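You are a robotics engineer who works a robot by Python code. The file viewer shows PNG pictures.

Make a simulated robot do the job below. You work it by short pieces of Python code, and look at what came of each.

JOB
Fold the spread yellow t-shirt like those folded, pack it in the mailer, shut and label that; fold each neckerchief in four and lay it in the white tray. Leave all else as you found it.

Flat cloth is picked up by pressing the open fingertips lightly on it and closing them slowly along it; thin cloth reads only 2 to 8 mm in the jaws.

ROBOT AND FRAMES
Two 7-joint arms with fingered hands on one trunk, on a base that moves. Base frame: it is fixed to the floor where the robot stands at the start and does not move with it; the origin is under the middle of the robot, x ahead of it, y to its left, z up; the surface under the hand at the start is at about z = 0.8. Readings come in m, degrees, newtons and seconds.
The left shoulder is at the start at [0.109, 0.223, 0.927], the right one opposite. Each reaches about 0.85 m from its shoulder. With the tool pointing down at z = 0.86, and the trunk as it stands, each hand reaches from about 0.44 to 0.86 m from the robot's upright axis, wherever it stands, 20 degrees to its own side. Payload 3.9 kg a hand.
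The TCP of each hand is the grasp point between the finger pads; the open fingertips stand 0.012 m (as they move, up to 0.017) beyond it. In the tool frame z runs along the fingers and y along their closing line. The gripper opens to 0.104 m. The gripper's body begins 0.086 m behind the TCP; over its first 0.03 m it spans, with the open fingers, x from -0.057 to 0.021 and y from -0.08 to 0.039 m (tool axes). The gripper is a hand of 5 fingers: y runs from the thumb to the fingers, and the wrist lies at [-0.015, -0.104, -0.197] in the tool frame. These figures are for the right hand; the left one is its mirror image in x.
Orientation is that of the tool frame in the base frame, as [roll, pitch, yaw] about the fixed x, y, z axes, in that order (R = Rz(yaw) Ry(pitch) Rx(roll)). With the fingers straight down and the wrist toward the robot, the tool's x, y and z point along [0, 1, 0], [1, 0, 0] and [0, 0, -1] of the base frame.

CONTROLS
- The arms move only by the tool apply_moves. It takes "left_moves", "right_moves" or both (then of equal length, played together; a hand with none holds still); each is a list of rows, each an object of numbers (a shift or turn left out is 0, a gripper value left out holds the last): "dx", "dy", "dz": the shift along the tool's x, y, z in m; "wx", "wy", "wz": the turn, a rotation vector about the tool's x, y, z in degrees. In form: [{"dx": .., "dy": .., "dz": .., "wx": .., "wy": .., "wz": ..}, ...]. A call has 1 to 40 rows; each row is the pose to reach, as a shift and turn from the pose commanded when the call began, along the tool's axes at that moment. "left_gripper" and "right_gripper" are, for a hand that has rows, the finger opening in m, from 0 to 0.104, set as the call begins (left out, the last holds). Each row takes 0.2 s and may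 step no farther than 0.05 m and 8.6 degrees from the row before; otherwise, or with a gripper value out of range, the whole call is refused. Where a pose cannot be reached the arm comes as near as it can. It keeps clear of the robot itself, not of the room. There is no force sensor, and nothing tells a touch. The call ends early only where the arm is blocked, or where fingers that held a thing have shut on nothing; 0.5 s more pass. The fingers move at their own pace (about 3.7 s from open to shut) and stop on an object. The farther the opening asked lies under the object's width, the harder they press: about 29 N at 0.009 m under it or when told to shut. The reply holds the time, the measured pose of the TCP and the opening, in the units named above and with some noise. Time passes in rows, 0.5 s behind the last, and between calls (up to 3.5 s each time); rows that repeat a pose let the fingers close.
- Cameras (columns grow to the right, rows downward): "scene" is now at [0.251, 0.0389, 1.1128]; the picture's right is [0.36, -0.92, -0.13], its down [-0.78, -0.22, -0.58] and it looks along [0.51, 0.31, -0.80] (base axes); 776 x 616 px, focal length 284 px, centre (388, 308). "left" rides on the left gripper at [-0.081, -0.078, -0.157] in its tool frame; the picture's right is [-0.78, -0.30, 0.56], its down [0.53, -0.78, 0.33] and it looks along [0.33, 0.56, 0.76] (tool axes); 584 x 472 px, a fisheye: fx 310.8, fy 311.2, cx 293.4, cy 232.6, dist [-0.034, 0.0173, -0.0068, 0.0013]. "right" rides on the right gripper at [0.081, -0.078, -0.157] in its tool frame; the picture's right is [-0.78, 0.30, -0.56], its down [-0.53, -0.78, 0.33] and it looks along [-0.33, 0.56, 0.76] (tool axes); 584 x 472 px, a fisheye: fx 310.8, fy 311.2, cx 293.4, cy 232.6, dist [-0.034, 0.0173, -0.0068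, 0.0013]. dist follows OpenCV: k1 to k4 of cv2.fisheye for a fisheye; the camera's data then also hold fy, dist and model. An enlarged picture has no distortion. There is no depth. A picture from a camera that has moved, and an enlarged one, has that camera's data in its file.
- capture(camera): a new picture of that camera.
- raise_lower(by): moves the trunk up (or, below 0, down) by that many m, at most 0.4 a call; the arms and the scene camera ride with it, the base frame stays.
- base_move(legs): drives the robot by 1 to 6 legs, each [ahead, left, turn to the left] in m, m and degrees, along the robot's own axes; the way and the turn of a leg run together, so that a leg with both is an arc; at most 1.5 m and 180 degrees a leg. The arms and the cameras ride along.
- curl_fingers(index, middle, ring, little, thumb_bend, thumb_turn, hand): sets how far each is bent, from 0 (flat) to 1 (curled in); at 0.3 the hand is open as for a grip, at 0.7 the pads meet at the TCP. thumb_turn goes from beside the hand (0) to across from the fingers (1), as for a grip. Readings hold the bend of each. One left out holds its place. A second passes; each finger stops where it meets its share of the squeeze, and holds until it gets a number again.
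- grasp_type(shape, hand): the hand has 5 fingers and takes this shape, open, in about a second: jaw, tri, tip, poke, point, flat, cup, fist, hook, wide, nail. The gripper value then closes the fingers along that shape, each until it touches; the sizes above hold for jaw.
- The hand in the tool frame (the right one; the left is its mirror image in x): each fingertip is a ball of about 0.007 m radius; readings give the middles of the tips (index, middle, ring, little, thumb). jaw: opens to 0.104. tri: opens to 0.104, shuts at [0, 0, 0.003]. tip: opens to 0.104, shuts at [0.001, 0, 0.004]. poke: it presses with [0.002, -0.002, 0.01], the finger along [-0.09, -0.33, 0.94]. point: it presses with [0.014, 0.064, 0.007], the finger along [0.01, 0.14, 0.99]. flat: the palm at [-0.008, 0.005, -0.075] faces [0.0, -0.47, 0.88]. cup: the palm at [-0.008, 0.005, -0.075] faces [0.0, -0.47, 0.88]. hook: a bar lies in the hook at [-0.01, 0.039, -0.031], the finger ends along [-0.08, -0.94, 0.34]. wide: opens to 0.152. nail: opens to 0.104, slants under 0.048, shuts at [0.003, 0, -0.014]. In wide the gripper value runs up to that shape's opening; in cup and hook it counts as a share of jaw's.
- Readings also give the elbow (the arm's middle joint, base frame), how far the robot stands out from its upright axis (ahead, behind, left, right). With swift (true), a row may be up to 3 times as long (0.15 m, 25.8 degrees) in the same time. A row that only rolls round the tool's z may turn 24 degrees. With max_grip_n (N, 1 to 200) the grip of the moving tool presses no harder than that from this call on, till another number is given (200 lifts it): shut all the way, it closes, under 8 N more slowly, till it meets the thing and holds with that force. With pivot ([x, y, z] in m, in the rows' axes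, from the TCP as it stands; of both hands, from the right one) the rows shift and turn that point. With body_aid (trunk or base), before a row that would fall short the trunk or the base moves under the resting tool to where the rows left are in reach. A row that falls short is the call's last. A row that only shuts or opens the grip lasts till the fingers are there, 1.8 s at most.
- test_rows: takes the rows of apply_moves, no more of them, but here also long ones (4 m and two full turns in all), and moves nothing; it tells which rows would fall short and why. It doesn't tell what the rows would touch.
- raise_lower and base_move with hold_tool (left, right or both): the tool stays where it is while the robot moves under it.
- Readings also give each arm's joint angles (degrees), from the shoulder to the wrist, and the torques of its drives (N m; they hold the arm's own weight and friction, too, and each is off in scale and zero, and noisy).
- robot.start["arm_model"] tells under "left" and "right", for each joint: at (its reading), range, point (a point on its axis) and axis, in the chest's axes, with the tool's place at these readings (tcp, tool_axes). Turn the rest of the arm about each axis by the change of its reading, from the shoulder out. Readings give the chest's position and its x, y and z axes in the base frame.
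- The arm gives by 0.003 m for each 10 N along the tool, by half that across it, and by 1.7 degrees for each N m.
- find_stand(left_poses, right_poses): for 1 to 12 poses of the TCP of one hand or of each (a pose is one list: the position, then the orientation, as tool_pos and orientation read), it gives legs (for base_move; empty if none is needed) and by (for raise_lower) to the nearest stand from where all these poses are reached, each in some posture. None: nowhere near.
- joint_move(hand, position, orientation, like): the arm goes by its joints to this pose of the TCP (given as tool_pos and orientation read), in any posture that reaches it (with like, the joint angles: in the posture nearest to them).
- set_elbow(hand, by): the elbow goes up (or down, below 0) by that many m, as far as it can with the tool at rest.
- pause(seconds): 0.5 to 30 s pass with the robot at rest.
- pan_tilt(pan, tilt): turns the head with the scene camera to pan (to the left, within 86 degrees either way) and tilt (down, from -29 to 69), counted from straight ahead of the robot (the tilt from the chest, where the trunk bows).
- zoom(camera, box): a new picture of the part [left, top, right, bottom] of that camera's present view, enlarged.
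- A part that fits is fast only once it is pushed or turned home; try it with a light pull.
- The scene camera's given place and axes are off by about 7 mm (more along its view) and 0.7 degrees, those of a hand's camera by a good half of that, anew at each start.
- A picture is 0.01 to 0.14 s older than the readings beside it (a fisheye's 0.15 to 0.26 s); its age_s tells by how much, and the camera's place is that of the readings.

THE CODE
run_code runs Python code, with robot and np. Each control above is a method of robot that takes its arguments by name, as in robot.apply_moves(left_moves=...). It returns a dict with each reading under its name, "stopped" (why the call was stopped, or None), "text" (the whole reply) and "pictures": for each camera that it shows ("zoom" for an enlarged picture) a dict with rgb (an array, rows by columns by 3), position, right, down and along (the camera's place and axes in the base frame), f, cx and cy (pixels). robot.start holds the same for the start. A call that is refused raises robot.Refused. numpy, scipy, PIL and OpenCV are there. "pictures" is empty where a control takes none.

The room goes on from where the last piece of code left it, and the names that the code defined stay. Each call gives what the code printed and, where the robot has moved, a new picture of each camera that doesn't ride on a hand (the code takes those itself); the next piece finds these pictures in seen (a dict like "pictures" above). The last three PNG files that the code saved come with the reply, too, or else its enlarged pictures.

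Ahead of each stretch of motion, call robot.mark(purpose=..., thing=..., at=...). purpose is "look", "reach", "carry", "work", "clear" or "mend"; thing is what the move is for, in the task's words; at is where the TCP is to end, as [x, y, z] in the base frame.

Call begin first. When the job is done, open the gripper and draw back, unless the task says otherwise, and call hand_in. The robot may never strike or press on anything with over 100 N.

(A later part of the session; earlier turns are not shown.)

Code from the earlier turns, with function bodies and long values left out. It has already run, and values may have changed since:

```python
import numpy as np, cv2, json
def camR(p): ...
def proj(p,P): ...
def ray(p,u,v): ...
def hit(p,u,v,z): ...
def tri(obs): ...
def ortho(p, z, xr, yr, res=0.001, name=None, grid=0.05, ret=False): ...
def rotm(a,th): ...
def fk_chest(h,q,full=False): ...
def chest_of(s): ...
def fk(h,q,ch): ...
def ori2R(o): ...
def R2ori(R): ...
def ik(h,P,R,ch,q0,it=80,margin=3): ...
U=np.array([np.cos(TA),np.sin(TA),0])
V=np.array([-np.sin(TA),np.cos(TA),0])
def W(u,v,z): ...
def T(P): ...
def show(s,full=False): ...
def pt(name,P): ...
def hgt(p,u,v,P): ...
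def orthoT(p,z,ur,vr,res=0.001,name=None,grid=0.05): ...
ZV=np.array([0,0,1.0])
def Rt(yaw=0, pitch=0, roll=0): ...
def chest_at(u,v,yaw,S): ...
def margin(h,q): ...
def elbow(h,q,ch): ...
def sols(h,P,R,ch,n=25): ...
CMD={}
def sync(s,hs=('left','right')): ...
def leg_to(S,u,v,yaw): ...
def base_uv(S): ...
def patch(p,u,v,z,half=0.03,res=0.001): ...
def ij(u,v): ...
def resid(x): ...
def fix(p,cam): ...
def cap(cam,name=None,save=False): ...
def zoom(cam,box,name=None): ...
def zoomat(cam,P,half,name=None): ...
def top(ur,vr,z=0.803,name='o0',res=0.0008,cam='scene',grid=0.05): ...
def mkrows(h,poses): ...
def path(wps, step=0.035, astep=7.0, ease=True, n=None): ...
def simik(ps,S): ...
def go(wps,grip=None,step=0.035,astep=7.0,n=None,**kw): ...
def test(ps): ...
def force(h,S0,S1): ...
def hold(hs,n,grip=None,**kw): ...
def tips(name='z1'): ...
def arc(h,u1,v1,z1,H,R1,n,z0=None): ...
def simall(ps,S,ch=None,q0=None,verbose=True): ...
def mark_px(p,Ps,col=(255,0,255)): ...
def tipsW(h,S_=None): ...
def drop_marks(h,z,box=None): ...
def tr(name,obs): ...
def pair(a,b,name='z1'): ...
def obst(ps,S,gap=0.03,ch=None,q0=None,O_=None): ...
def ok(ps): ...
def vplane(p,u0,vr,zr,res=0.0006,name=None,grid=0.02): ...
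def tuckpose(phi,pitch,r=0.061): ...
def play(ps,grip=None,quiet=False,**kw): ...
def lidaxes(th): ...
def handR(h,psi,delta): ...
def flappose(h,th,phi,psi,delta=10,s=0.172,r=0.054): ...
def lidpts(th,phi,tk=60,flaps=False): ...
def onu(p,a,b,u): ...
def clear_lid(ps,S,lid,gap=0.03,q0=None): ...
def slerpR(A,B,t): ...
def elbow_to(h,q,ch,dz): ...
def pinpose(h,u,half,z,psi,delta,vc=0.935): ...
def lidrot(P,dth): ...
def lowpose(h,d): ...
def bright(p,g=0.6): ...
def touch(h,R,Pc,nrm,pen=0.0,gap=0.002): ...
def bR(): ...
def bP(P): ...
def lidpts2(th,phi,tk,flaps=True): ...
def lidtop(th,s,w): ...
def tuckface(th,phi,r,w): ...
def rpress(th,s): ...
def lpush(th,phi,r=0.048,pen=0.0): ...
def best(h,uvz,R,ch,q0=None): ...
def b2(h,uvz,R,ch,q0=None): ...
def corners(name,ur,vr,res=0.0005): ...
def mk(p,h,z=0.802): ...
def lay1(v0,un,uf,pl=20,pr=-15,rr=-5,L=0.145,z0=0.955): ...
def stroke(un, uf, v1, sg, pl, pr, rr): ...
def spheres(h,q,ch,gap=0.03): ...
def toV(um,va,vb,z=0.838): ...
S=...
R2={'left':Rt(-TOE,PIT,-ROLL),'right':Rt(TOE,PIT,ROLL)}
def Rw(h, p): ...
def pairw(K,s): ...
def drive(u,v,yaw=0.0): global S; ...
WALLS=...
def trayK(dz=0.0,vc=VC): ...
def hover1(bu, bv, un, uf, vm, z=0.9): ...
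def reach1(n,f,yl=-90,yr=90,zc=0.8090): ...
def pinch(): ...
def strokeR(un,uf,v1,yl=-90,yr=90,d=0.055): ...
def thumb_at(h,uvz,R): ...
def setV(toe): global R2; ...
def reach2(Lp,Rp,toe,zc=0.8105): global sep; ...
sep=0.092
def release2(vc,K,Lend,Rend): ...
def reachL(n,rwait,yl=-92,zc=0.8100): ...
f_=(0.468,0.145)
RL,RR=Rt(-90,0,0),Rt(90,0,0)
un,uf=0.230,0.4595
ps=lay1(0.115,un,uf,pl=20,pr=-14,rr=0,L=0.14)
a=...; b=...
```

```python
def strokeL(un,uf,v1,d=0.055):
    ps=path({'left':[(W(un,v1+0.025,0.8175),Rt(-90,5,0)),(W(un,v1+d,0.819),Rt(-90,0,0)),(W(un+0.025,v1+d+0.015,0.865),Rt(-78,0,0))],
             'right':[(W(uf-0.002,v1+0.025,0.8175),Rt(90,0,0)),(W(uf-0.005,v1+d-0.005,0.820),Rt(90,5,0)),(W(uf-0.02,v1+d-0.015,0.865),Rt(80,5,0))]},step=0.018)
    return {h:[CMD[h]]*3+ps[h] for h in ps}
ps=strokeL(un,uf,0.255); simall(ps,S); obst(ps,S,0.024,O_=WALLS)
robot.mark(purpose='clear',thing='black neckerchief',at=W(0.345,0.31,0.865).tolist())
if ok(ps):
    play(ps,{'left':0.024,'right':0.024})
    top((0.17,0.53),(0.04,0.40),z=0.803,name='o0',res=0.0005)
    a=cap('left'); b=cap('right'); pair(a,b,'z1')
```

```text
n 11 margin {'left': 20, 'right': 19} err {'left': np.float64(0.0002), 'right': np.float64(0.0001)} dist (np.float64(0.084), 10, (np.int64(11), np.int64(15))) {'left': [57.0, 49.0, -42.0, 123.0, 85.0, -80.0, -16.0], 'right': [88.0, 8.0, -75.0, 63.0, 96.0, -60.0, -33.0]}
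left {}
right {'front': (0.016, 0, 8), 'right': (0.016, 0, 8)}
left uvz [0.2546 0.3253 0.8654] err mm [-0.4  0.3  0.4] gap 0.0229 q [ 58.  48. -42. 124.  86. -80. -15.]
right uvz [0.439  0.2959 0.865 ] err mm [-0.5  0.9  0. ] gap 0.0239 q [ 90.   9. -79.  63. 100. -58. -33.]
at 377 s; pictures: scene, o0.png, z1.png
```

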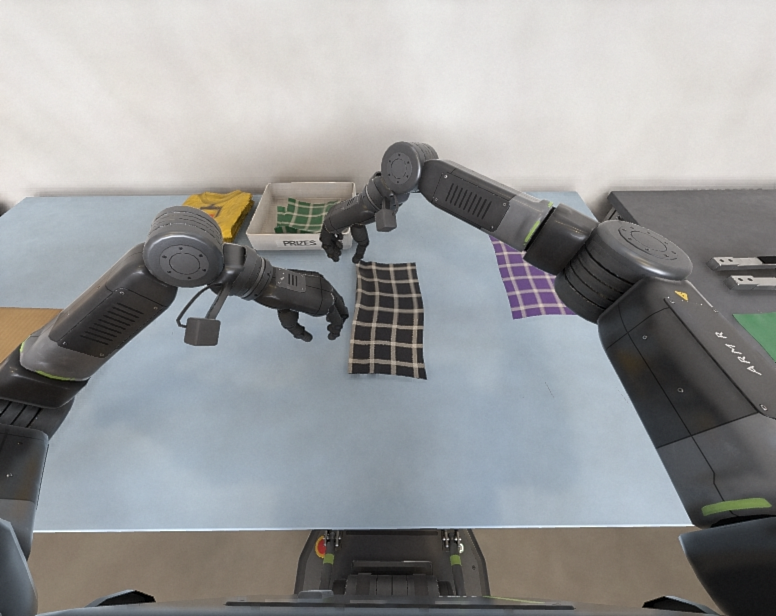

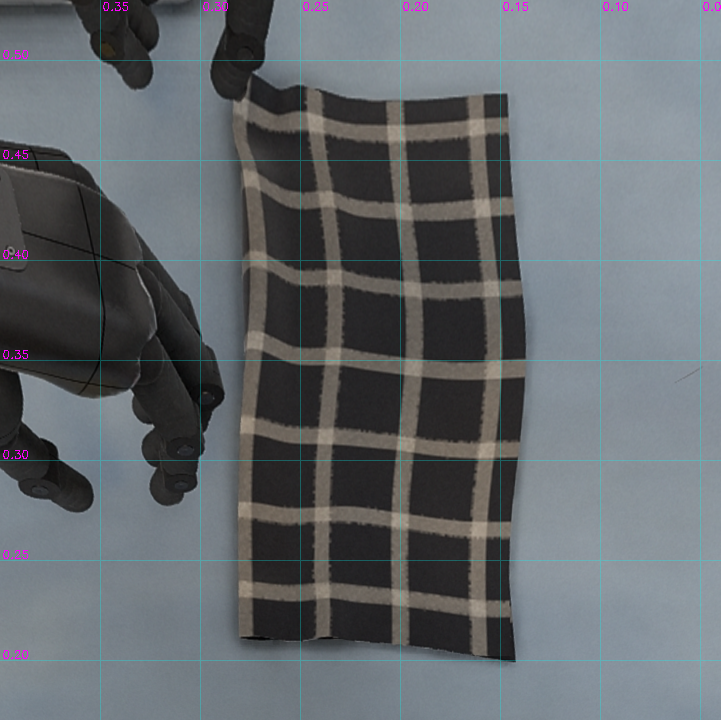

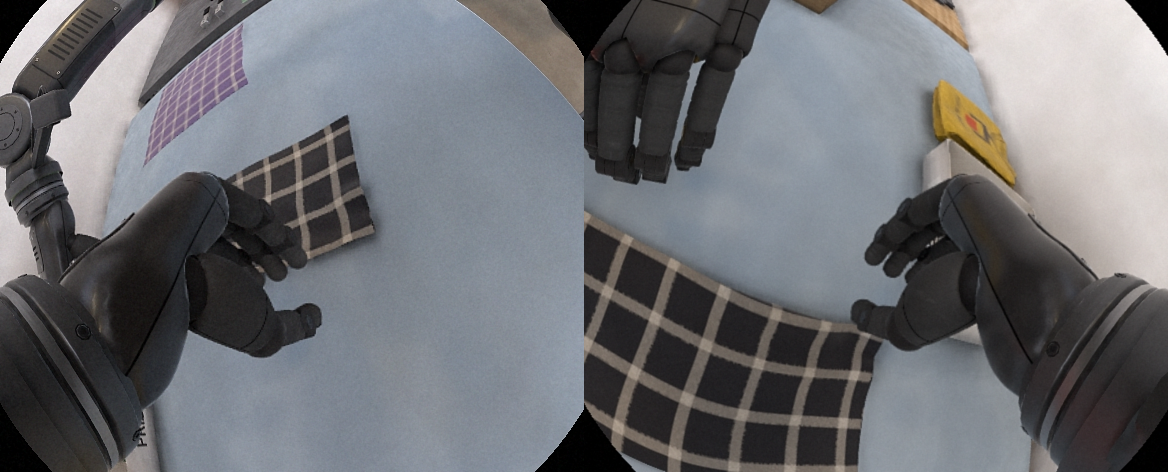

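```python
def reach2b(Lp,Rp,toe,zc=0.8105):
    global sep
    Lp,Rp=np.array(Lp),np.array(Rp); d=Lp-Rp; sep=np.linalg.norm(d); ang=np.degrees(np.arctan2(-d[0],d[1])); e=d/sep; setV(toe)
    Z=rotm(ZV,np.radians(ang)); print('sep',round(sep,4),'angle',round(ang,1))
    l0,r0=T(CMD['left'][0]),T(CMD['right'][0])
    return path({'left':[(W(l0[0]*0.55+Lp[0]*0.45,Lp[1]+0.05,0.878),Rt(-52,2,-5)),(W(*(Lp+0.012*e),0.85),rotm(ZV,np.radians(-8))@Z@R2['left']),(W(*Lp,0.828),Z@R2['left']),(W(*Lp,zc),Z@R2['left'])],
                 'right':[(W(r0[0]*0.6+Rp[0]*0.4,min(r0[1]*0.3+Rp[1]*0.7,Rp[1]+0.02) if r0[1]>Rp[1] else Rp[1]-0.04,0.878),Rt(54,4,5)),(W(*(Rp-0.012*e),0.85),rotm(ZV,np.radians(8))@Z@R2['right']),(W(*Rp,0.828),Z@R2['right']),(W(*Rp,zc),Z@R2['right'])]},step=0.03,astep=6.5)
ps=reach2b((0.3465,0.257),(0.340,0.162),15.5); simall(ps,S); print([round(T(p[0])[2],3) for p in ps['left']])
for k in range(4,len(ps['left'])): simall({h:ps[h][k:k+1] for h in ps},S)
```

```text
sep 0.0952 angle -3.9
n 13 margin {'left': 21, 'right': 23} err {'left': np.float64(0.0003), 'right': np.float64(0.0)} dist (np.float64(-0.009), 12, (np.int64(15), np.int64(15))) {'left': [52.0, 34.0, -50.0, 118.0, 38.0, -78.0, 47.0], 'right': [84.0, 38.0, -89.0, 119.0, 39.0, -67.0, 81.0]}
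[np.float64(0.868), np.float64(0.873), np.float64(0.876), np.float64(0.878), np.float64(0.878), np.float64(0.877), np.float64(0.873), np.float64(0.868), np.float64(0.862), np.float64(0.854), np.float64(0.844), np.float64(0.824), np.float64(0.81)]
n 1 margin {'left': 22, 'right': 48} err {'left': np.float64(0.0), 'right': np.float64(0.0)} dist (np.float64(0.1), 0, (np.int64(9), np.int64(7))) {'left': [59.0, 45.0, -43.0, 122.0, 72.0, -78.0, 13.0], 'right': [93.0, 34.0, -85.0, 96.0, 84.0, -52.0, 11.0]}
n 1 margin {'left': 23, 'right': 42} err {'left': np.float64(0.0002), 'right': np.float64(0.0)} dist (np.float64(0.092), 0, (np.int64(7), np.int64(7))) {'left': [59.0, 44.0, -44.0, 121.0, 68.0, -78.0, 17.0], 'right': [94.0, 37.0, -86.0, 102.0, 78.0, -51.0, 22.0]}
n 1 margin {'left': 24, 'right': 36} err {'left': np.float64(0.0), 'right': np.float64(0.0)} dist (np.float64(0.083), 0, (np.int64(7), np.int64(7))) {'left': [59.0, 42.0, -44.0, 120.0, 65.0, -78.0, 21.0], 'right': [94.0, 39.0, -87.0, 108.0, 72.0, -52.0, 34.0]}
n 1 margin {'left': 25, 'right': 31} err {'left': np.float64(0.0), 'right': np.float64(0.0)} dist (np.float64(0.078), 0, (np.int64(7), np.int64(7))) {'left': [59.0, 40.0, -45.0, 119.0, 61.0, -78.0, 25.0], 'right': [93.0, 41.0, -88.0, 113.0, 65.0, -54.0, 45.0]}
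n 1 margin {'left': 26, 'right': 27} err {'left': np.float64(0.0), 'right': np.float64(0.0001)} dist (np.float64(0.075), 0, (np.int64(15), np.int64(15))) {'left': [58.0, 39.0, -46.0, 118.0, 57.0, -77.0, 30.0], 'right': [92.0, 43.0, -88.0, 117.0, 59.0, -57.0, 56.0]}
n 1 margin {'left': 27, 'right': 24} err {'left': np.float64(0.0), 'right': np.float64(0.0)} dist (np.float64(0.055), 0, (np.int64(15), np.int64(15))) {'left': [57.0, 37.0, -46.0, 117.0, 53.0, -78.0, 35.0], 'right': [90.0, 43.0, -87.0, 120.0, 53.0, -60.0, 65.0]}
n 1 margin {'left': 26, 'right': 23} err {'left': np.float64(0.0), 'right': np.float64(0.0002)} dist (np.float64(0.024), 0, (np.int64(15), np.int64(15))) {'left': [56.0, 35.0, -47.0, 118.0, 47.0, -79.0, 41.0], 'right': [88.0, 41.0, -87.0, 121.0, 48.0, -65.0, 73.0]}
n 1 margin {'left': 25, 'right': 24} err {'left': np.float64(0.0002), 'right': np.float64(0.0)} dist (np.float64(-0.009), 0, (np.int64(15), np.int64(15))) {'left': [53.0, 33.0, -48.0, 119.0, 39.0, -80.0, 46.0], 'right': [84.0, 38.0, -87.0, 120.0, 41.0, -69.0, 80.0]}
n 1 margin {'left': 26, 'right': 25} err {'left': np.float64(0.0001), 'right': np.float64(0.0)} dist (np.float64(-0.009), 0, (np.int64(15), np.int64(15))) {'left': [51.0, 33.0, -49.0, 118.0, 38.0, -79.0, 46.0], 'right': [82.0, 38.0, -87.0, 119.0, 39.0, -68.0, 80.0]}
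at 377 s; pictures: none, as the robot has not moved
```

```python
robot.mark(purpose='reach',thing='black neckerchief',at=W(0.343,0.21,0.81).tolist())
if ok(ps):
    play(ps,{'left':0.032,'right':0.032})
    hold(['left','right'],1,{'left':0.0,'right':0.0},max_grip_n=7.5)
    print(S['left_fingertips'],S['right_fingertips'])
    top((0.17,0.53),(0.04,0.40),z=0.803,name='o0',res=0.0005)
    a=zoom('left',[220,110,480,420]); b=zoom('right',[104,110,364,420]); pair(a,b,'z1')
```

```text
left uvz [0.3459 0.2558 0.8139] err mm [-0.6 -1.2  3.4] gap 0.0301 q [ 53.  33. -50. 118.  38. -78.  47.]
right uvz [0.3395 0.162  0.814 ] err mm [-0.5  0.   3.5] gap 0.0322 q [ 83.  38. -88. 120.  39. -67.  81.]
left uvz [0.3464 0.2547 0.8145] err mm [-0.1 -2.3  4. ] gap 0.0 q [ 53.  33. -50. 118.  38. -78.  47.]
right uvz [0.3398 0.1629 0.8149] err mm [-0.2  0.9  4.4] gap 0.0 q [ 83.  38. -88. 120.  39. -67.  81.]
[[-0.0063, 0.0017, 0.004], [0.0105, 0.0033, 0.0041], [0.0284, -0.0002, 0.0002], [0.0435, 0.0026, -0.0121], [-0.0026, -0.0099, 0.0032]] [[0.0074, 0.0037, 0.004], [-0.0107, 0.0038, 0.0042], [-0.0288, -0.0005, -0.0003], [-0.042, 0.0008, -0.0126], [0.0006, -0.0093, 0.0037]]
at 382 s; pictures: scene, o0.png, z1.png
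```

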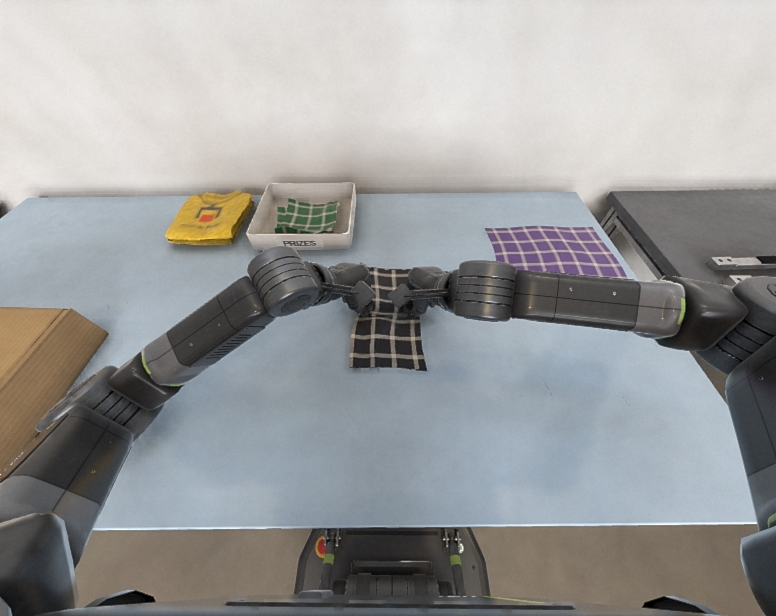

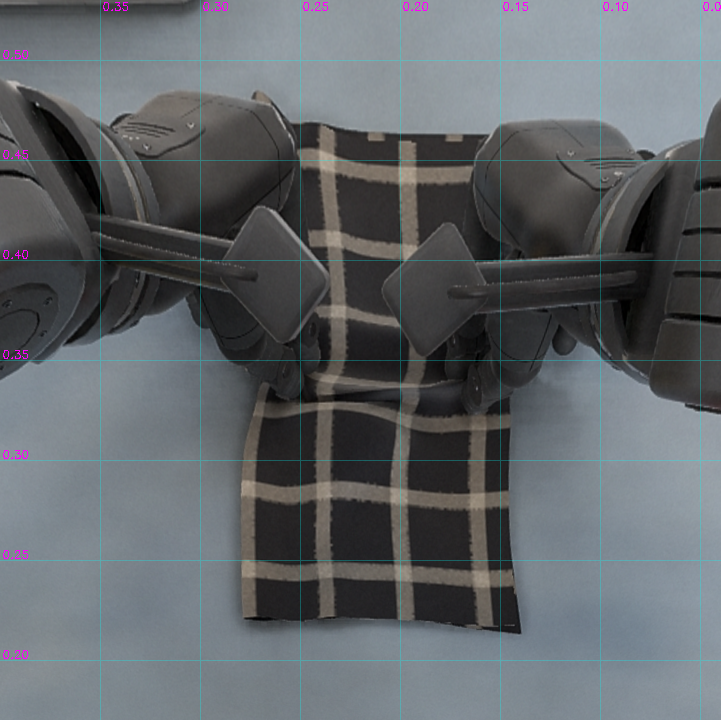

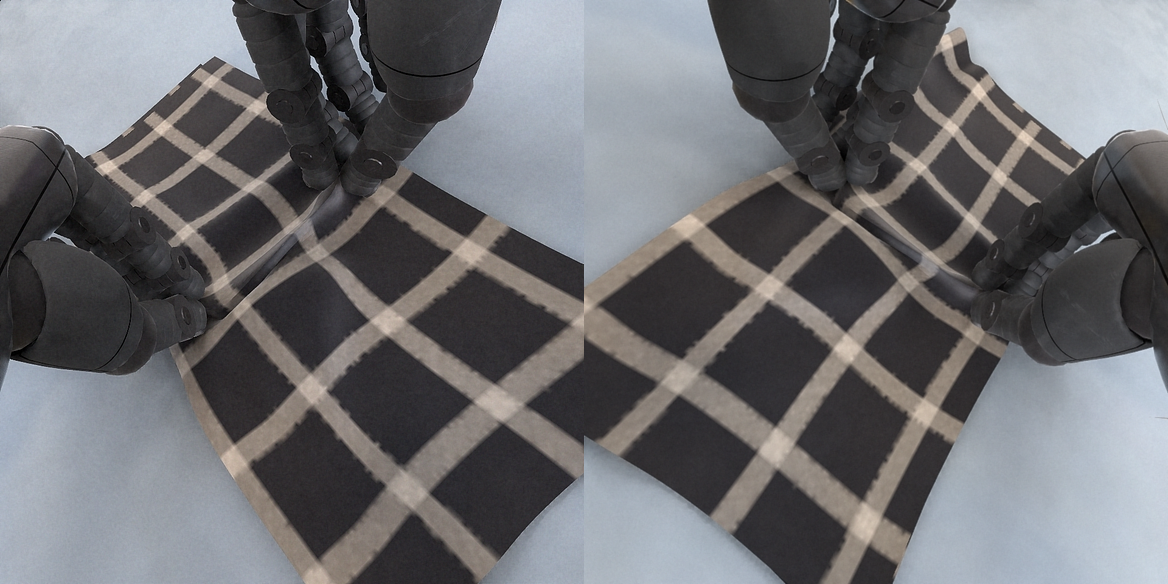

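```python
robot.mark(purpose='work',thing='black neckerchief',at=W(0.42,0.205,1.008).tolist())
ps=path({h:[(CMD[h][0]+np.array([0,0,0.045]),CMD[h][1])] for h in ['left','right']},step=0.022)
play(ps,max_grip_n=22)
a=zoom('left',[220,110,480,420]); b=zoom('right',[104,110,364,420]); pair(a,b,'z1')
```

```text
left uvz [0.3457 0.2574 0.8553] err mm [-0.8  0.4 -0.2] gap 0.0 q [ 57.  33. -48. 120.  43. -84.  48.]
right uvz [0.3394 0.1628 0.8554] err mm [-0.6  0.8 -0.1] gap 0.0 q [ 88.  38. -86. 121.  46. -70.  80.]
at 385 s; pictures: scene, z1.png
```

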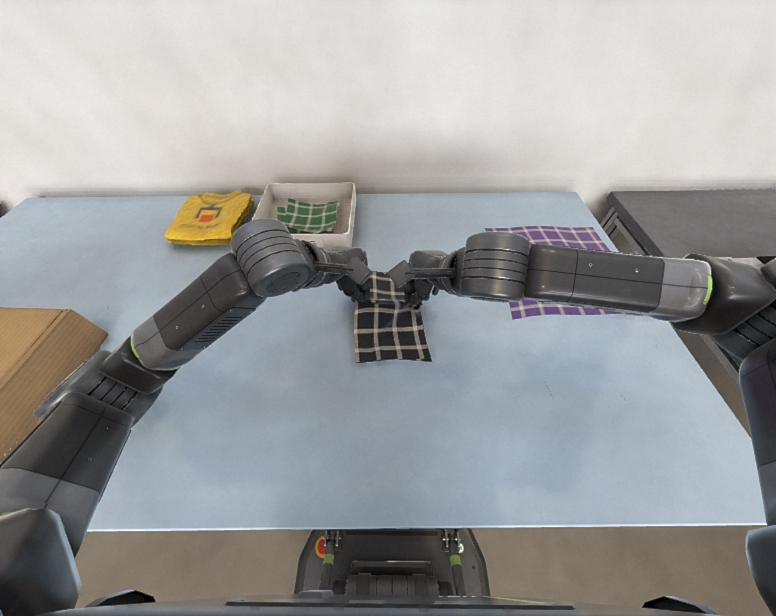

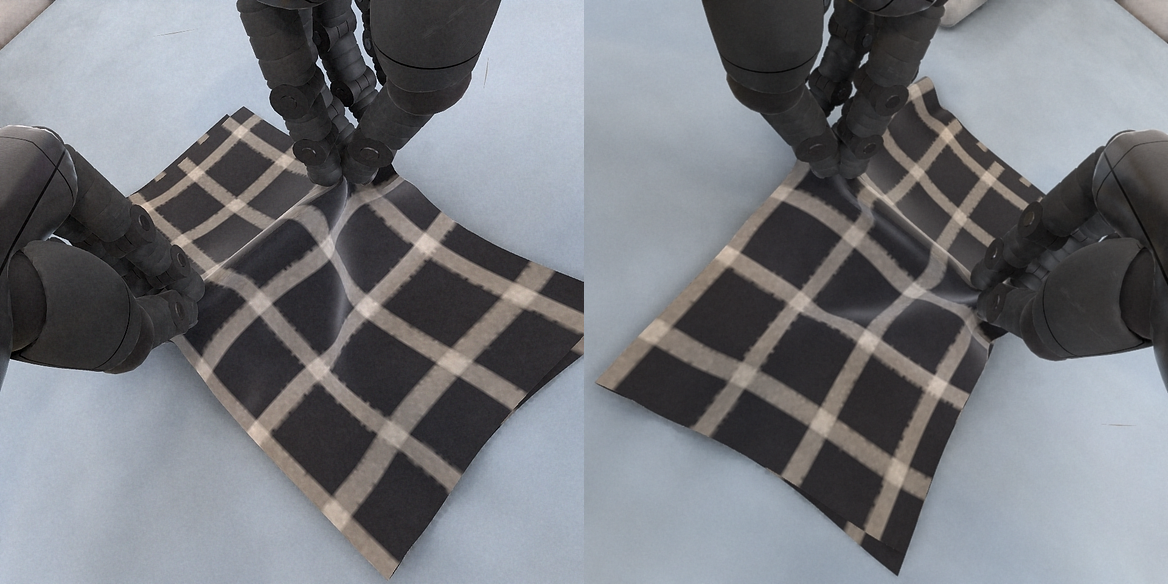

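```python
ps=path(pairw([(0.35,0.208,0.945,2),(0.43,0.203,1.01,10)],sep),step=0.03); simall(ps,S)
if ok(ps): play(ps)
a=cap('left'); b=cap('right'); pair(a,b,'z1')
sc=zoom('scene',[315,130,465,300],'z2')
```

```text
n 8 margin {'left': 19, 'right': 23} err {'left': np.float64(0.0003), 'right': np.float64(0.0003)} dist (np.float64(-0.009), 7, (np.int64(15), np.int64(15))) {'left': [78.0, 25.0, -44.0, 106.0, 46.0, -90.0, 44.0], 'right': [103.0, 35.0, -78.0, 105.0, 61.0, -68.0, 60.0]}
left uvz [0.4301 0.251  1.0104] err mm [0.1 0.4 0.4] gap 0.0 q [ 78.  24. -43. 106.  45. -90.  44.]
right uvz [0.4298 0.1553 1.0104] err mm [-0.2 -0.1  0.4] gap 0.0 q [102.  35. -76. 105.  61. -69.  59.]
at 389 s; pictures: scene, z1.png, z2.png
```

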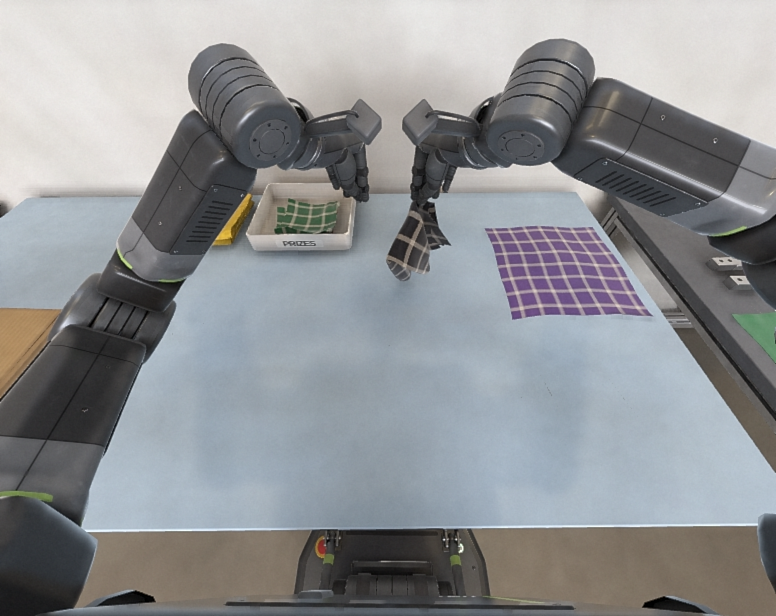

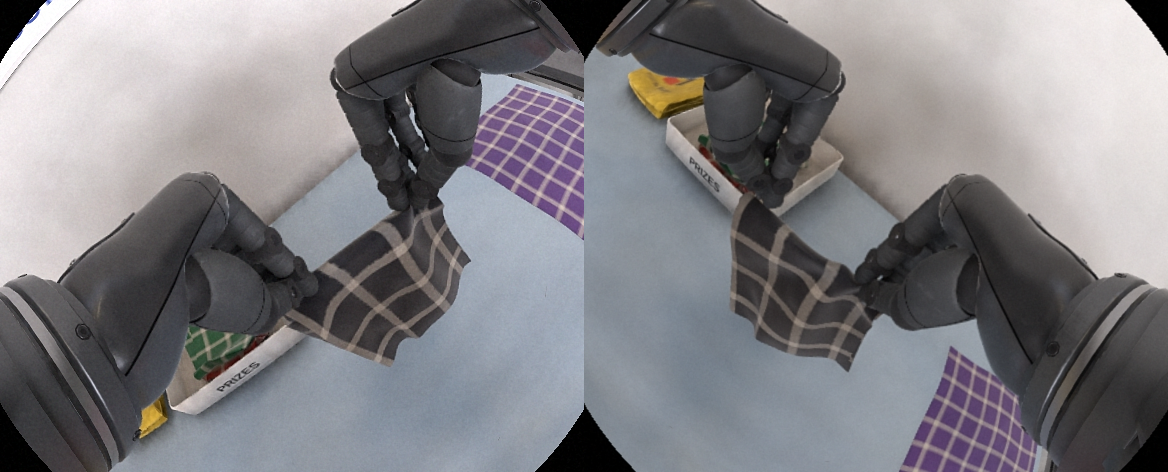

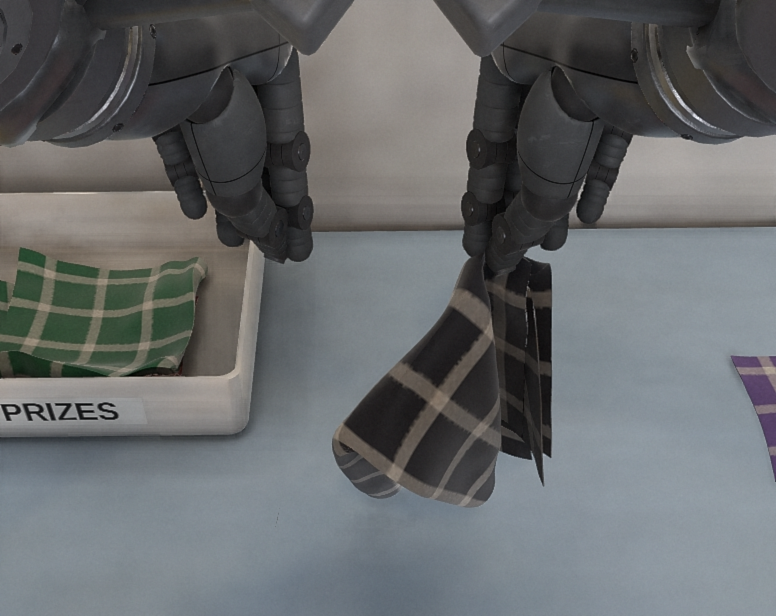

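```python
S=robot.pause(seconds=1.0)
print(S['left_fingertips'],S['right_fingertips'])
a=zoom('left',[280,170,500,400]); b=zoom('right',[120,200,340,430]); pair(a,b,'z1')
sc=zoom('scene',[360,180,480,300],'z2')
```

```text
[[-0.0069, 0.0033, 0.0042], [0.0114, 0.0051, 0.0041], [0.0284, 0.0036, -0.0004], [0.0438, 0.0048, -0.0124], [0.0027, -0.0035, 0.0004]] [[0.0075, 0.0025, 0.004], [-0.0115, 0.0032, 0.0054], [-0.0288, -0.0005, -0.0003], [-0.042, 0.0008, -0.0126], [-0.0004, -0.0063, 0.0028]]
at 393 s; pictures: scene, z1.png, z2.png
```

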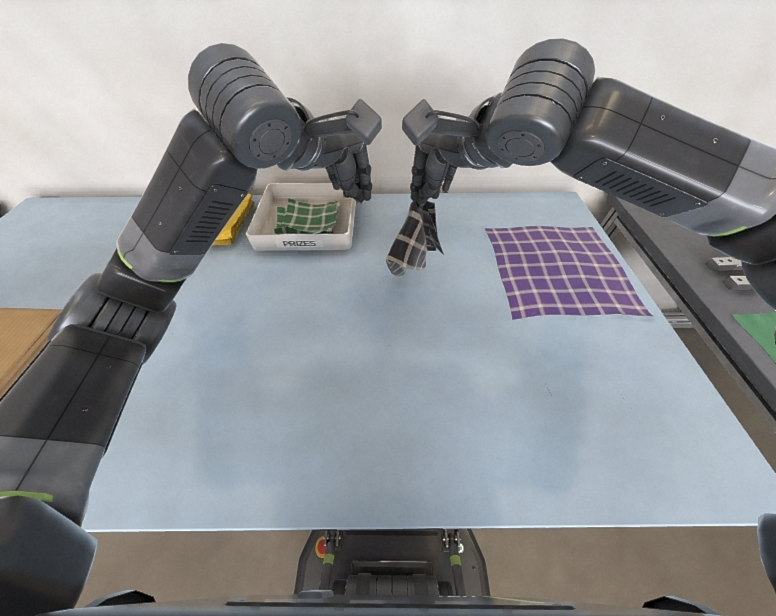

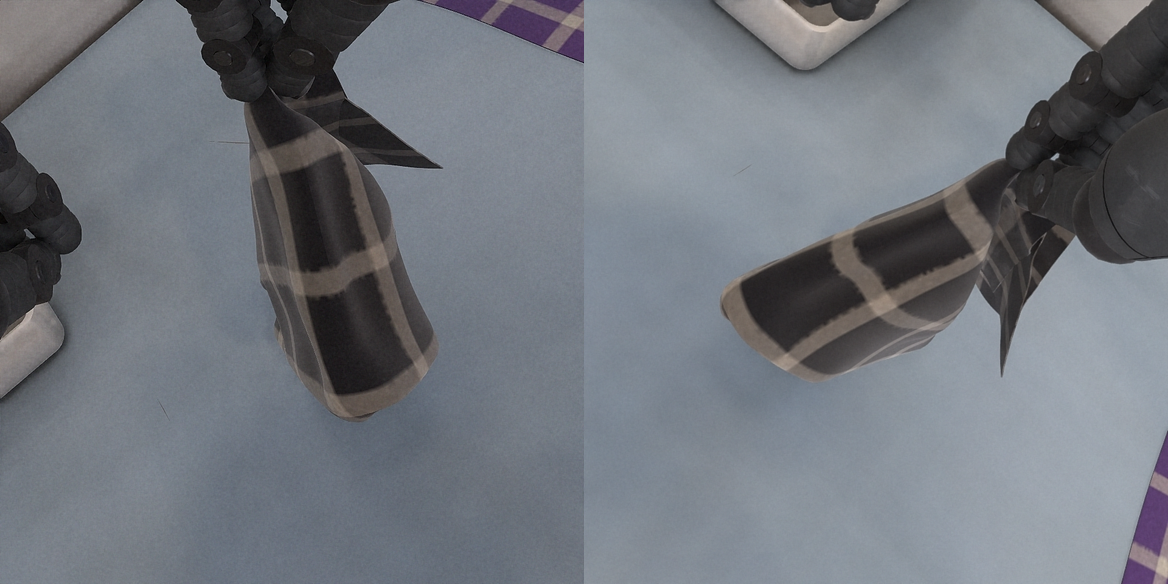

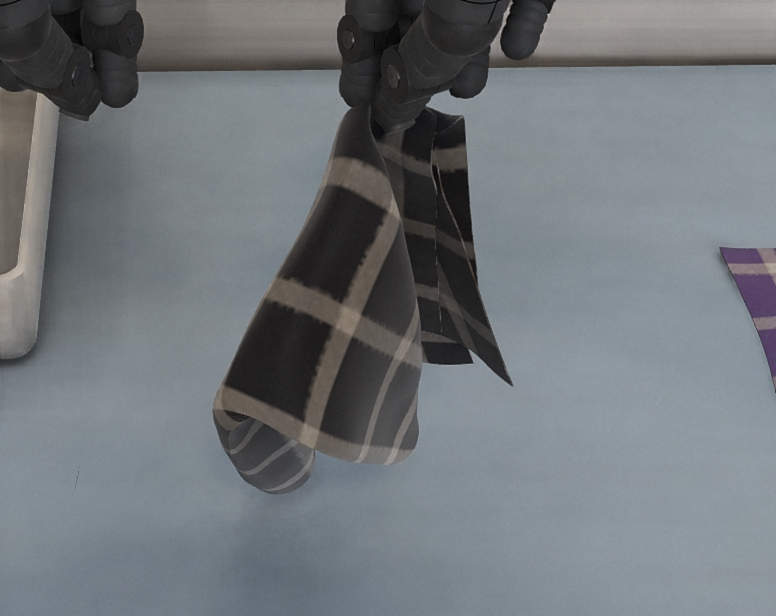

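```python
P4=tr('rim at 4th',[(a,335,408),(b,728-584,298),(sc,221,400)])
P3=tr('rim at 3rd',[(a,428,358),(b,793-584,362),(sc,313,441)])
Q4=tr('mid at 4th',[(a,297,285),(b,843-584,240),(sc,274,287)])
Q3=tr('mid at 3rd',[(a,382,255),(b,880-584,302),(sc,346,320)])
T4=tr('top at 4th',[(a,266,168),(b,950-584,192),(sc,333,166)])
T3=tr('top at 3rd',[(a,338,148),(b,982-584,241),(sc,390,198)])
C=tr('rim crest',[(a,382,400),(b,748-584,333),(sc,265,420)])
print(T(tipsW('right'))[[0,1,4]])
```

```text
rim at 4th [0.3625 0.2087 0.9338] [0.0019 0.0021 0.0006]
rim at 3rd [0.3627 0.1762 0.9161] [0.0018 0.0011 0.0013]
mid at 4th [0.3904 0.1918 0.9576] [0.0016 0.001  0.0011]
mid at 3rd [0.384  0.1669 0.9504] [0.0009 0.0009 0.0005]
top at 4th [0.4136 0.1742 0.9864] [0.0026 0.0009 0.0026]
top at 3rd [0.4086 0.1541 0.9791] [0.002  0.0018 0.0008]
rim crest [0.3586 0.1953 0.9285] [0.0019 0.0006 0.0015]
[[0.43049526 0.1634246  1.00776648]
 [0.43717741 0.14599373 1.00389819]
 [0.42444919 0.15337729 1.00582056]]
at 393 s; pictures: none, as the robot has not moved
```

```python
sync(S); P0,R0_=CMD['right']; ch=chest_of(S)
for dpos in ((0,0,-0.02),(0.03,-0.04,-0.03),(0.05,-0.06,-0.035)):
    for ang in (-35,-45,-55):
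        P=W(*(T(P0)+dpos)); R=rotm(ZV,np.radians(ang))@R0_
        print(dpos,ang,b2('right',T(P),R,ch))
for yaw in (-10,0,10):
    for pit in (0,15):
        print(yaw,pit,b2('left',(0.45,0.18,0.915),Rt(yaw,pit,-45),ch))
```

```text
(0, 0, -0.02) -35 (18, 0.0, [104, 23, -82, 104, 47, -97, 96])
(0, 0, -0.02) -45 (10, 0.0, [104, 18, -83, 101, 46, -105, 103])
(0, 0, -0.02) -55 (3, 0.0, [105, 14, -84, 96, 47, -112, 110])
(0.03, -0.04, -0.03) -35 (24, 0.0, [102, 28, -83, 102, 45, -91, 90])
(0.03, -0.04, -0.03) -45 (16, 0.0, [103, 24, -83, 99, 44, -99, 98])
(0.03, -0.04, -0.03) -55 (8, 0.0, [103, 19, -84, 94, 44, -107, 105])
(0.05, -0.06, -0.035) -35 (28, 0.0, [101, 30, -83, 99, 45, -87, 87])
(0.05, -0.06, -0.035) -45 (19, 0.0, [102, 26, -83, 96, 43, -96, 95])
(0.05, -0.06, -0.035) -55 (12, 0.0, [102, 21, -84, 92, 43, -103, 102])
-10 0 (40, 0.0, [59, 17, -34, 92, 56, -69, 49])
-10 15 (43, 0.0, [53, 20, -35, 99, 50, -55, 44])
0 0 (40, 0.0, [57, 17, -36, 98, 44, -70, 63])
0 15 (39, 0.0, [51, 20, -37, 105, 33, -58, 60])
10 0 (39, 0.0, [56, 16, -38, 103, 32, -74, 76])
10 15 (36, 0.0, [50, 18, -40, 108, 18, -64, 74])
at 393 s; pictures: none, as the robot has not moved
```

```python
Rr1=rotm(ZV,np.radians(-45))@R0_
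ps=path({'right':[(W(0.44,0.125,1.008),rotm(ZV,np.radians(-18))@R0_),(W(0.45,0.115,1.0),Rr1)],'left':[(W(0.432,0.258,1.0),Rt(-8,8,-30)),(W(0.436,0.238,0.983),Rt(0,5,-45))]},step=0.02,astep=5)
simall(ps,S)
for k in range(len(ps['left'])): simall({h:ps[h][k:k+1] for h in ps},S)
```

```text
n 11 margin {'right': 14, 'left': 26} err {'right': np.float64(0.0002), 'left': np.float64(0.0002)} dist (np.float64(-0.001), 0, (np.int64(15), np.int64(15))) {'right': [105.0, 24.0, -83.0, 100.0, 47.0, -101.0, 98.0], 'left': [59.0, 24.0, -29.0, 107.0, 50.0, -75.0, 61.0]}
n 1 margin {'right': 39, 'left': 26} err {'right': np.float64(0.0002), 'left': np.float64(0.0002)} dist (np.float64(-0.001), 0, (np.int64(15), np.int64(15))) {'right': [102.0, 35.0, -77.0, 105.0, 59.0, -70.0, 61.0], 'left': [76.0, 25.0, -42.0, 106.0, 46.0, -89.0, 44.0]}
n 1 margin {'right': 38, 'left': 27} err {'right': np.float64(0.0), 'left': np.float64(0.0)} dist (np.float64(0.011), 0, (np.int64(15), np.int64(15))) {'right': [103.0, 35.0, -77.0, 106.0, 57.0, -73.0, 65.0], 'left': [74.0, 25.0, -39.0, 106.0, 48.0, -88.0, 46.0]}
n 1 margin {'right': 38, 'left': 29} err {'right': np.float64(0.0), 'left': np.float64(0.0)} dist (np.float64(0.022), 0, (np.int64(15), np.int64(15))) {'right': [103.0, 35.0, -78.0, 106.0, 56.0, -75.0, 69.0], 'left': [72.0, 26.0, -37.0, 105.0, 50.0, -86.0, 47.0]}
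n 1 margin {'right': 37, 'left': 30} err {'right': np.float64(0.0002), 'left': np.float64(0.0)} dist (np.float64(0.031), 0, (np.int64(15), np.int64(15))) {'right': [103.0, 35.0, -79.0, 106.0, 54.0, -78.0, 73.0], 'left': [70.0, 26.0, -35.0, 105.0, 52.0, -85.0, 49.0]}
n 1 margin {'right': 34, 'left': 32} err {'right': np.float64(0.0), 'left': np.float64(0.0001)} dist (np.float64(0.038), 0, (np.int64(15), np.int64(15))) {'right': [104.0, 34.0, -79.0, 106.0, 53.0, -81.0, 76.0], 'left': [68.0, 26.0, -33.0, 105.0, 53.0, -83.0, 51.0]}
n 1 margin {'right': 30, 'left': 33} err {'right': np.float64(0.0), 'left': np.float64(0.0002)} dist (np.float64(0.036), 0, (np.int64(15), np.int64(15))) {'right': [104.0, 32.0, -80.0, 106.0, 51.0, -85.0, 81.0], 'left': [66.0, 26.0, -32.0, 105.0, 53.0, -82.0, 53.0]}
n 1 margin {'right': 26, 'left': 35} err {'right': np.float64(0.0001), 'left': np.float64(0.0003)} dist (np.float64(0.033), 0, (np.int64(15), np.int64(15))) {'right': [104.0, 31.0, -80.0, 105.0, 50.0, -89.0, 85.0], 'left': [65.0, 26.0, -31.0, 106.0, 53.0, -80.0, 54.0]}
n 1 margin {'right': 23, 'left': 36} err {'right': np.float64(0.0), 'left': np.float64(0.0)} dist (np.float64(0.029), 0, (np.int64(15), np.int64(15))) {'right': [105.0, 29.0, -81.0, 104.0, 48.0, -92.0, 89.0], 'left': [63.0, 26.0, -30.0, 106.0, 52.0, -79.0, 56.0]}
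n 1 margin {'right': 19, 'left': 38} err {'right': np.float64(0.0), 'left': np.float64(0.0)} dist (np.float64(0.025), 0, (np.int64(15), np.int64(15))) {'right': [105.0, 27.0, -82.0, 103.0, 48.0, -96.0, 93.0], 'left': [62.0, 25.0, -30.0, 106.0, 51.0, -77.0, 58.0]}
n 1 margin {'right': 15, 'left': 38} err {'right': np.float64(0.0001), 'left': np.float64(0.0)} dist (np.float64(0.022), 0, (np.int64(15), np.int64(15))) {'right': [105.0, 25.0, -82.0, 101.0, 47.0, -100.0, 96.0], 'left': [60.0, 25.0, -29.0, 106.0, 50.0, -76.0, 60.0]}
n 1 margin {'right': 14, 'left': 37} err {'right': np.float64(0.0001), 'left': np.float64(0.0)} dist (np.float64(0.021), 0, (np.int64(15), np.int64(15))) {'right': [105.0, 24.0, -82.0, 100.0, 47.0, -101.0, 98.0], 'left': [59.0, 24.0, -29.0, 107.0, 50.0, -75.0, 61.0]}
at 393 s; pictures: none, as the robot has not moved
```

```python
robot.mark(purpose='mend',thing='black neckerchief',at=W(0.44,0.18,0.937).tolist())
if ok(ps): play(ps,{'left':0.056})
a=zoom('left',[230,140,470,400]); b=zoom('right',[120,150,360,410]); pair(a,b,'z1')
sc=zoom('scene',[370,180,490,300],'z2')
```

```text
right uvz [0.45   0.1156 1.0001] err mm [0.  0.6 0.1] gap 0.0 q [ 105.   24.  -83.  100.   47. -101.   98.]
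left uvz [0.4359 0.2379 0.9835] err mm [-0.1 -0.1  0.5] gap 0.0567 q [ 60.  24. -30. 107.  49. -75.  62.]
at 397 s; pictures: scene, z1.png, z2.png
```

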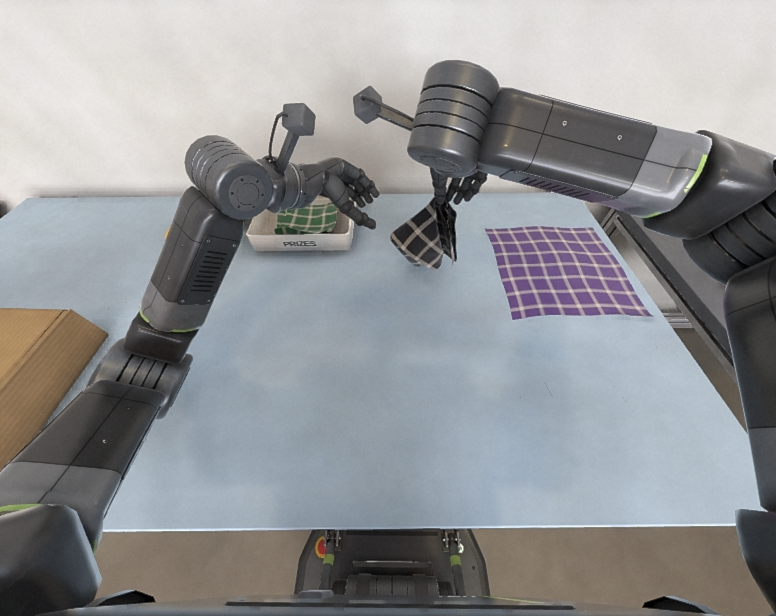

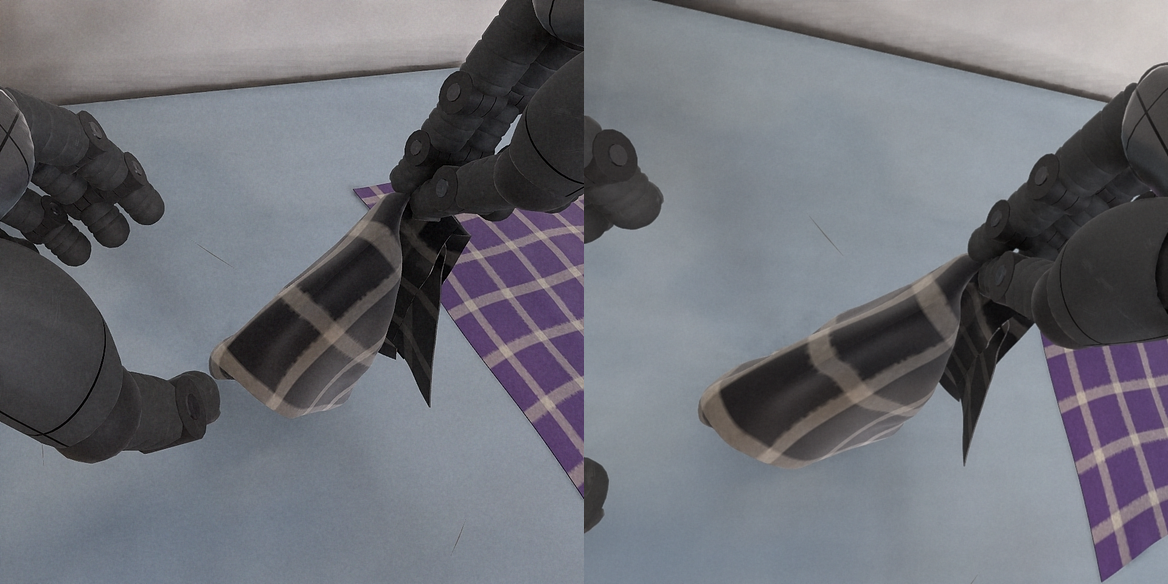

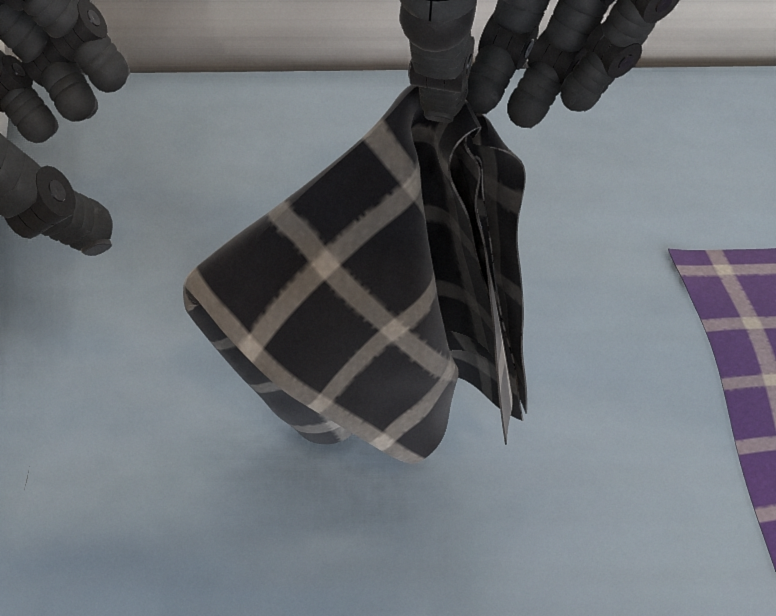

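```python
P4=tr('rim at 4th',[(a,217,353),(b,711-584,403),(sc,191,280)])
P3=tr('rim at 3rd',[(a,272,400),(b,770-584,453),(sc,252,348)])
Q4=tr('mid at 4th',[(a,290,293),(b,820-584,343),(sc,277,208)])
Q3=tr('mid at 3rd',[(a,334,334),(b,853-584,391),(sc,325,263)])
T4=tr('top at 4th',[(a,364,226),(b,920-584,287),(sc,372,128)])
P2=tr('rim at 2nd',[(a,300,412),(b,803-584,464),(sc,322,402)])
d=(P4-T4); d/=np.linalg.norm(d); print(d)
```

```text
rim at 4th [0.4312 0.2012 0.9295] [0.0019 0.0016 0.0005]
rim at 3rd [0.4136 0.1789 0.9124] [0.0003 0.0002 0.0004]
mid at 4th [0.4397 0.1706 0.9541] [0.0008 0.0003 0.0008]
mid at 3rd [0.424  0.1547 0.9422] [0.0014 0.0018 0.0005]
top at 4th [0.4491 0.14   0.9791] [0.0012 0.0013 0.0005]
rim at 2nd [0.4127 0.1556 0.8851] [0.001  0.0048 0.0038]
[-0.22229479  0.75737183 -0.61398122]
at 397 s; pictures: none, as the robot has not moved
```

```python
RLg=Rt(10,6,-40); zt=np.array([U,V,ZV])@RLg[:,2]; print(np.round(np.array([U,V,ZV])@RLg,2))
G=P4-0.019*d; Gt=G+0.012*zt; print(G,Gt)
ps=path({'left':[(W(*(Gt-0.035*zt)),RLg),(W(*Gt),RLg)]},step=0.02); simall(ps,S)
if ok(ps):
    play(ps)
    a=zoom('left',[200,160,440,420]); sc=zoom('scene',[360,180,480,300],'z2')
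    hold(['left'],1,{'left':0.0},max_grip_n=12); print(S['left_fingertips'])
    a1=zoom('left',[200,160,440,420]); pair(a,a1,'z1'); sc=zoom('scene',[360,180,480,300],'z3')
```

```text
[[-0.07  0.98  0.19]
 [ 0.77  0.17 -0.62]
 [-0.64  0.1  -0.76]]
[0.43538236 0.1868229  0.94117077] [0.43766807 0.17939349 0.9320286 ]
n 5 margin {'left': 33} err {'left': np.float64(0.0002)} dist (np.float64(-0.003), 1, (np.int64(15), np.int64(15))) {'left': [58.0, 16.0, -41.0, 108.0, 26.0, -78.0, 76.0]}
left uvz [0.4376 0.1788 0.9321] err mm [-0.1 -0.6  0.1] gap 0.0567 q [ 58.  16. -41. 108.  26. -79.  76.]
left uvz [0.4376 0.1792 0.9323] err mm [-0.1 -0.2  0.3] gap 0.0 q [ 58.  16. -41. 108.  26. -79.  76.]
[[-0.005, 0.0042, 0.0045], [0.0124, 0.0039, 0.0049], [0.0281, -0.0001, 0.0006], [0.042, 0.0024, -0.0126], [0.0013, -0.0086, 0.0055]]
at 401 s; pictures: scene, z2.png, z1.png, z3.png
```

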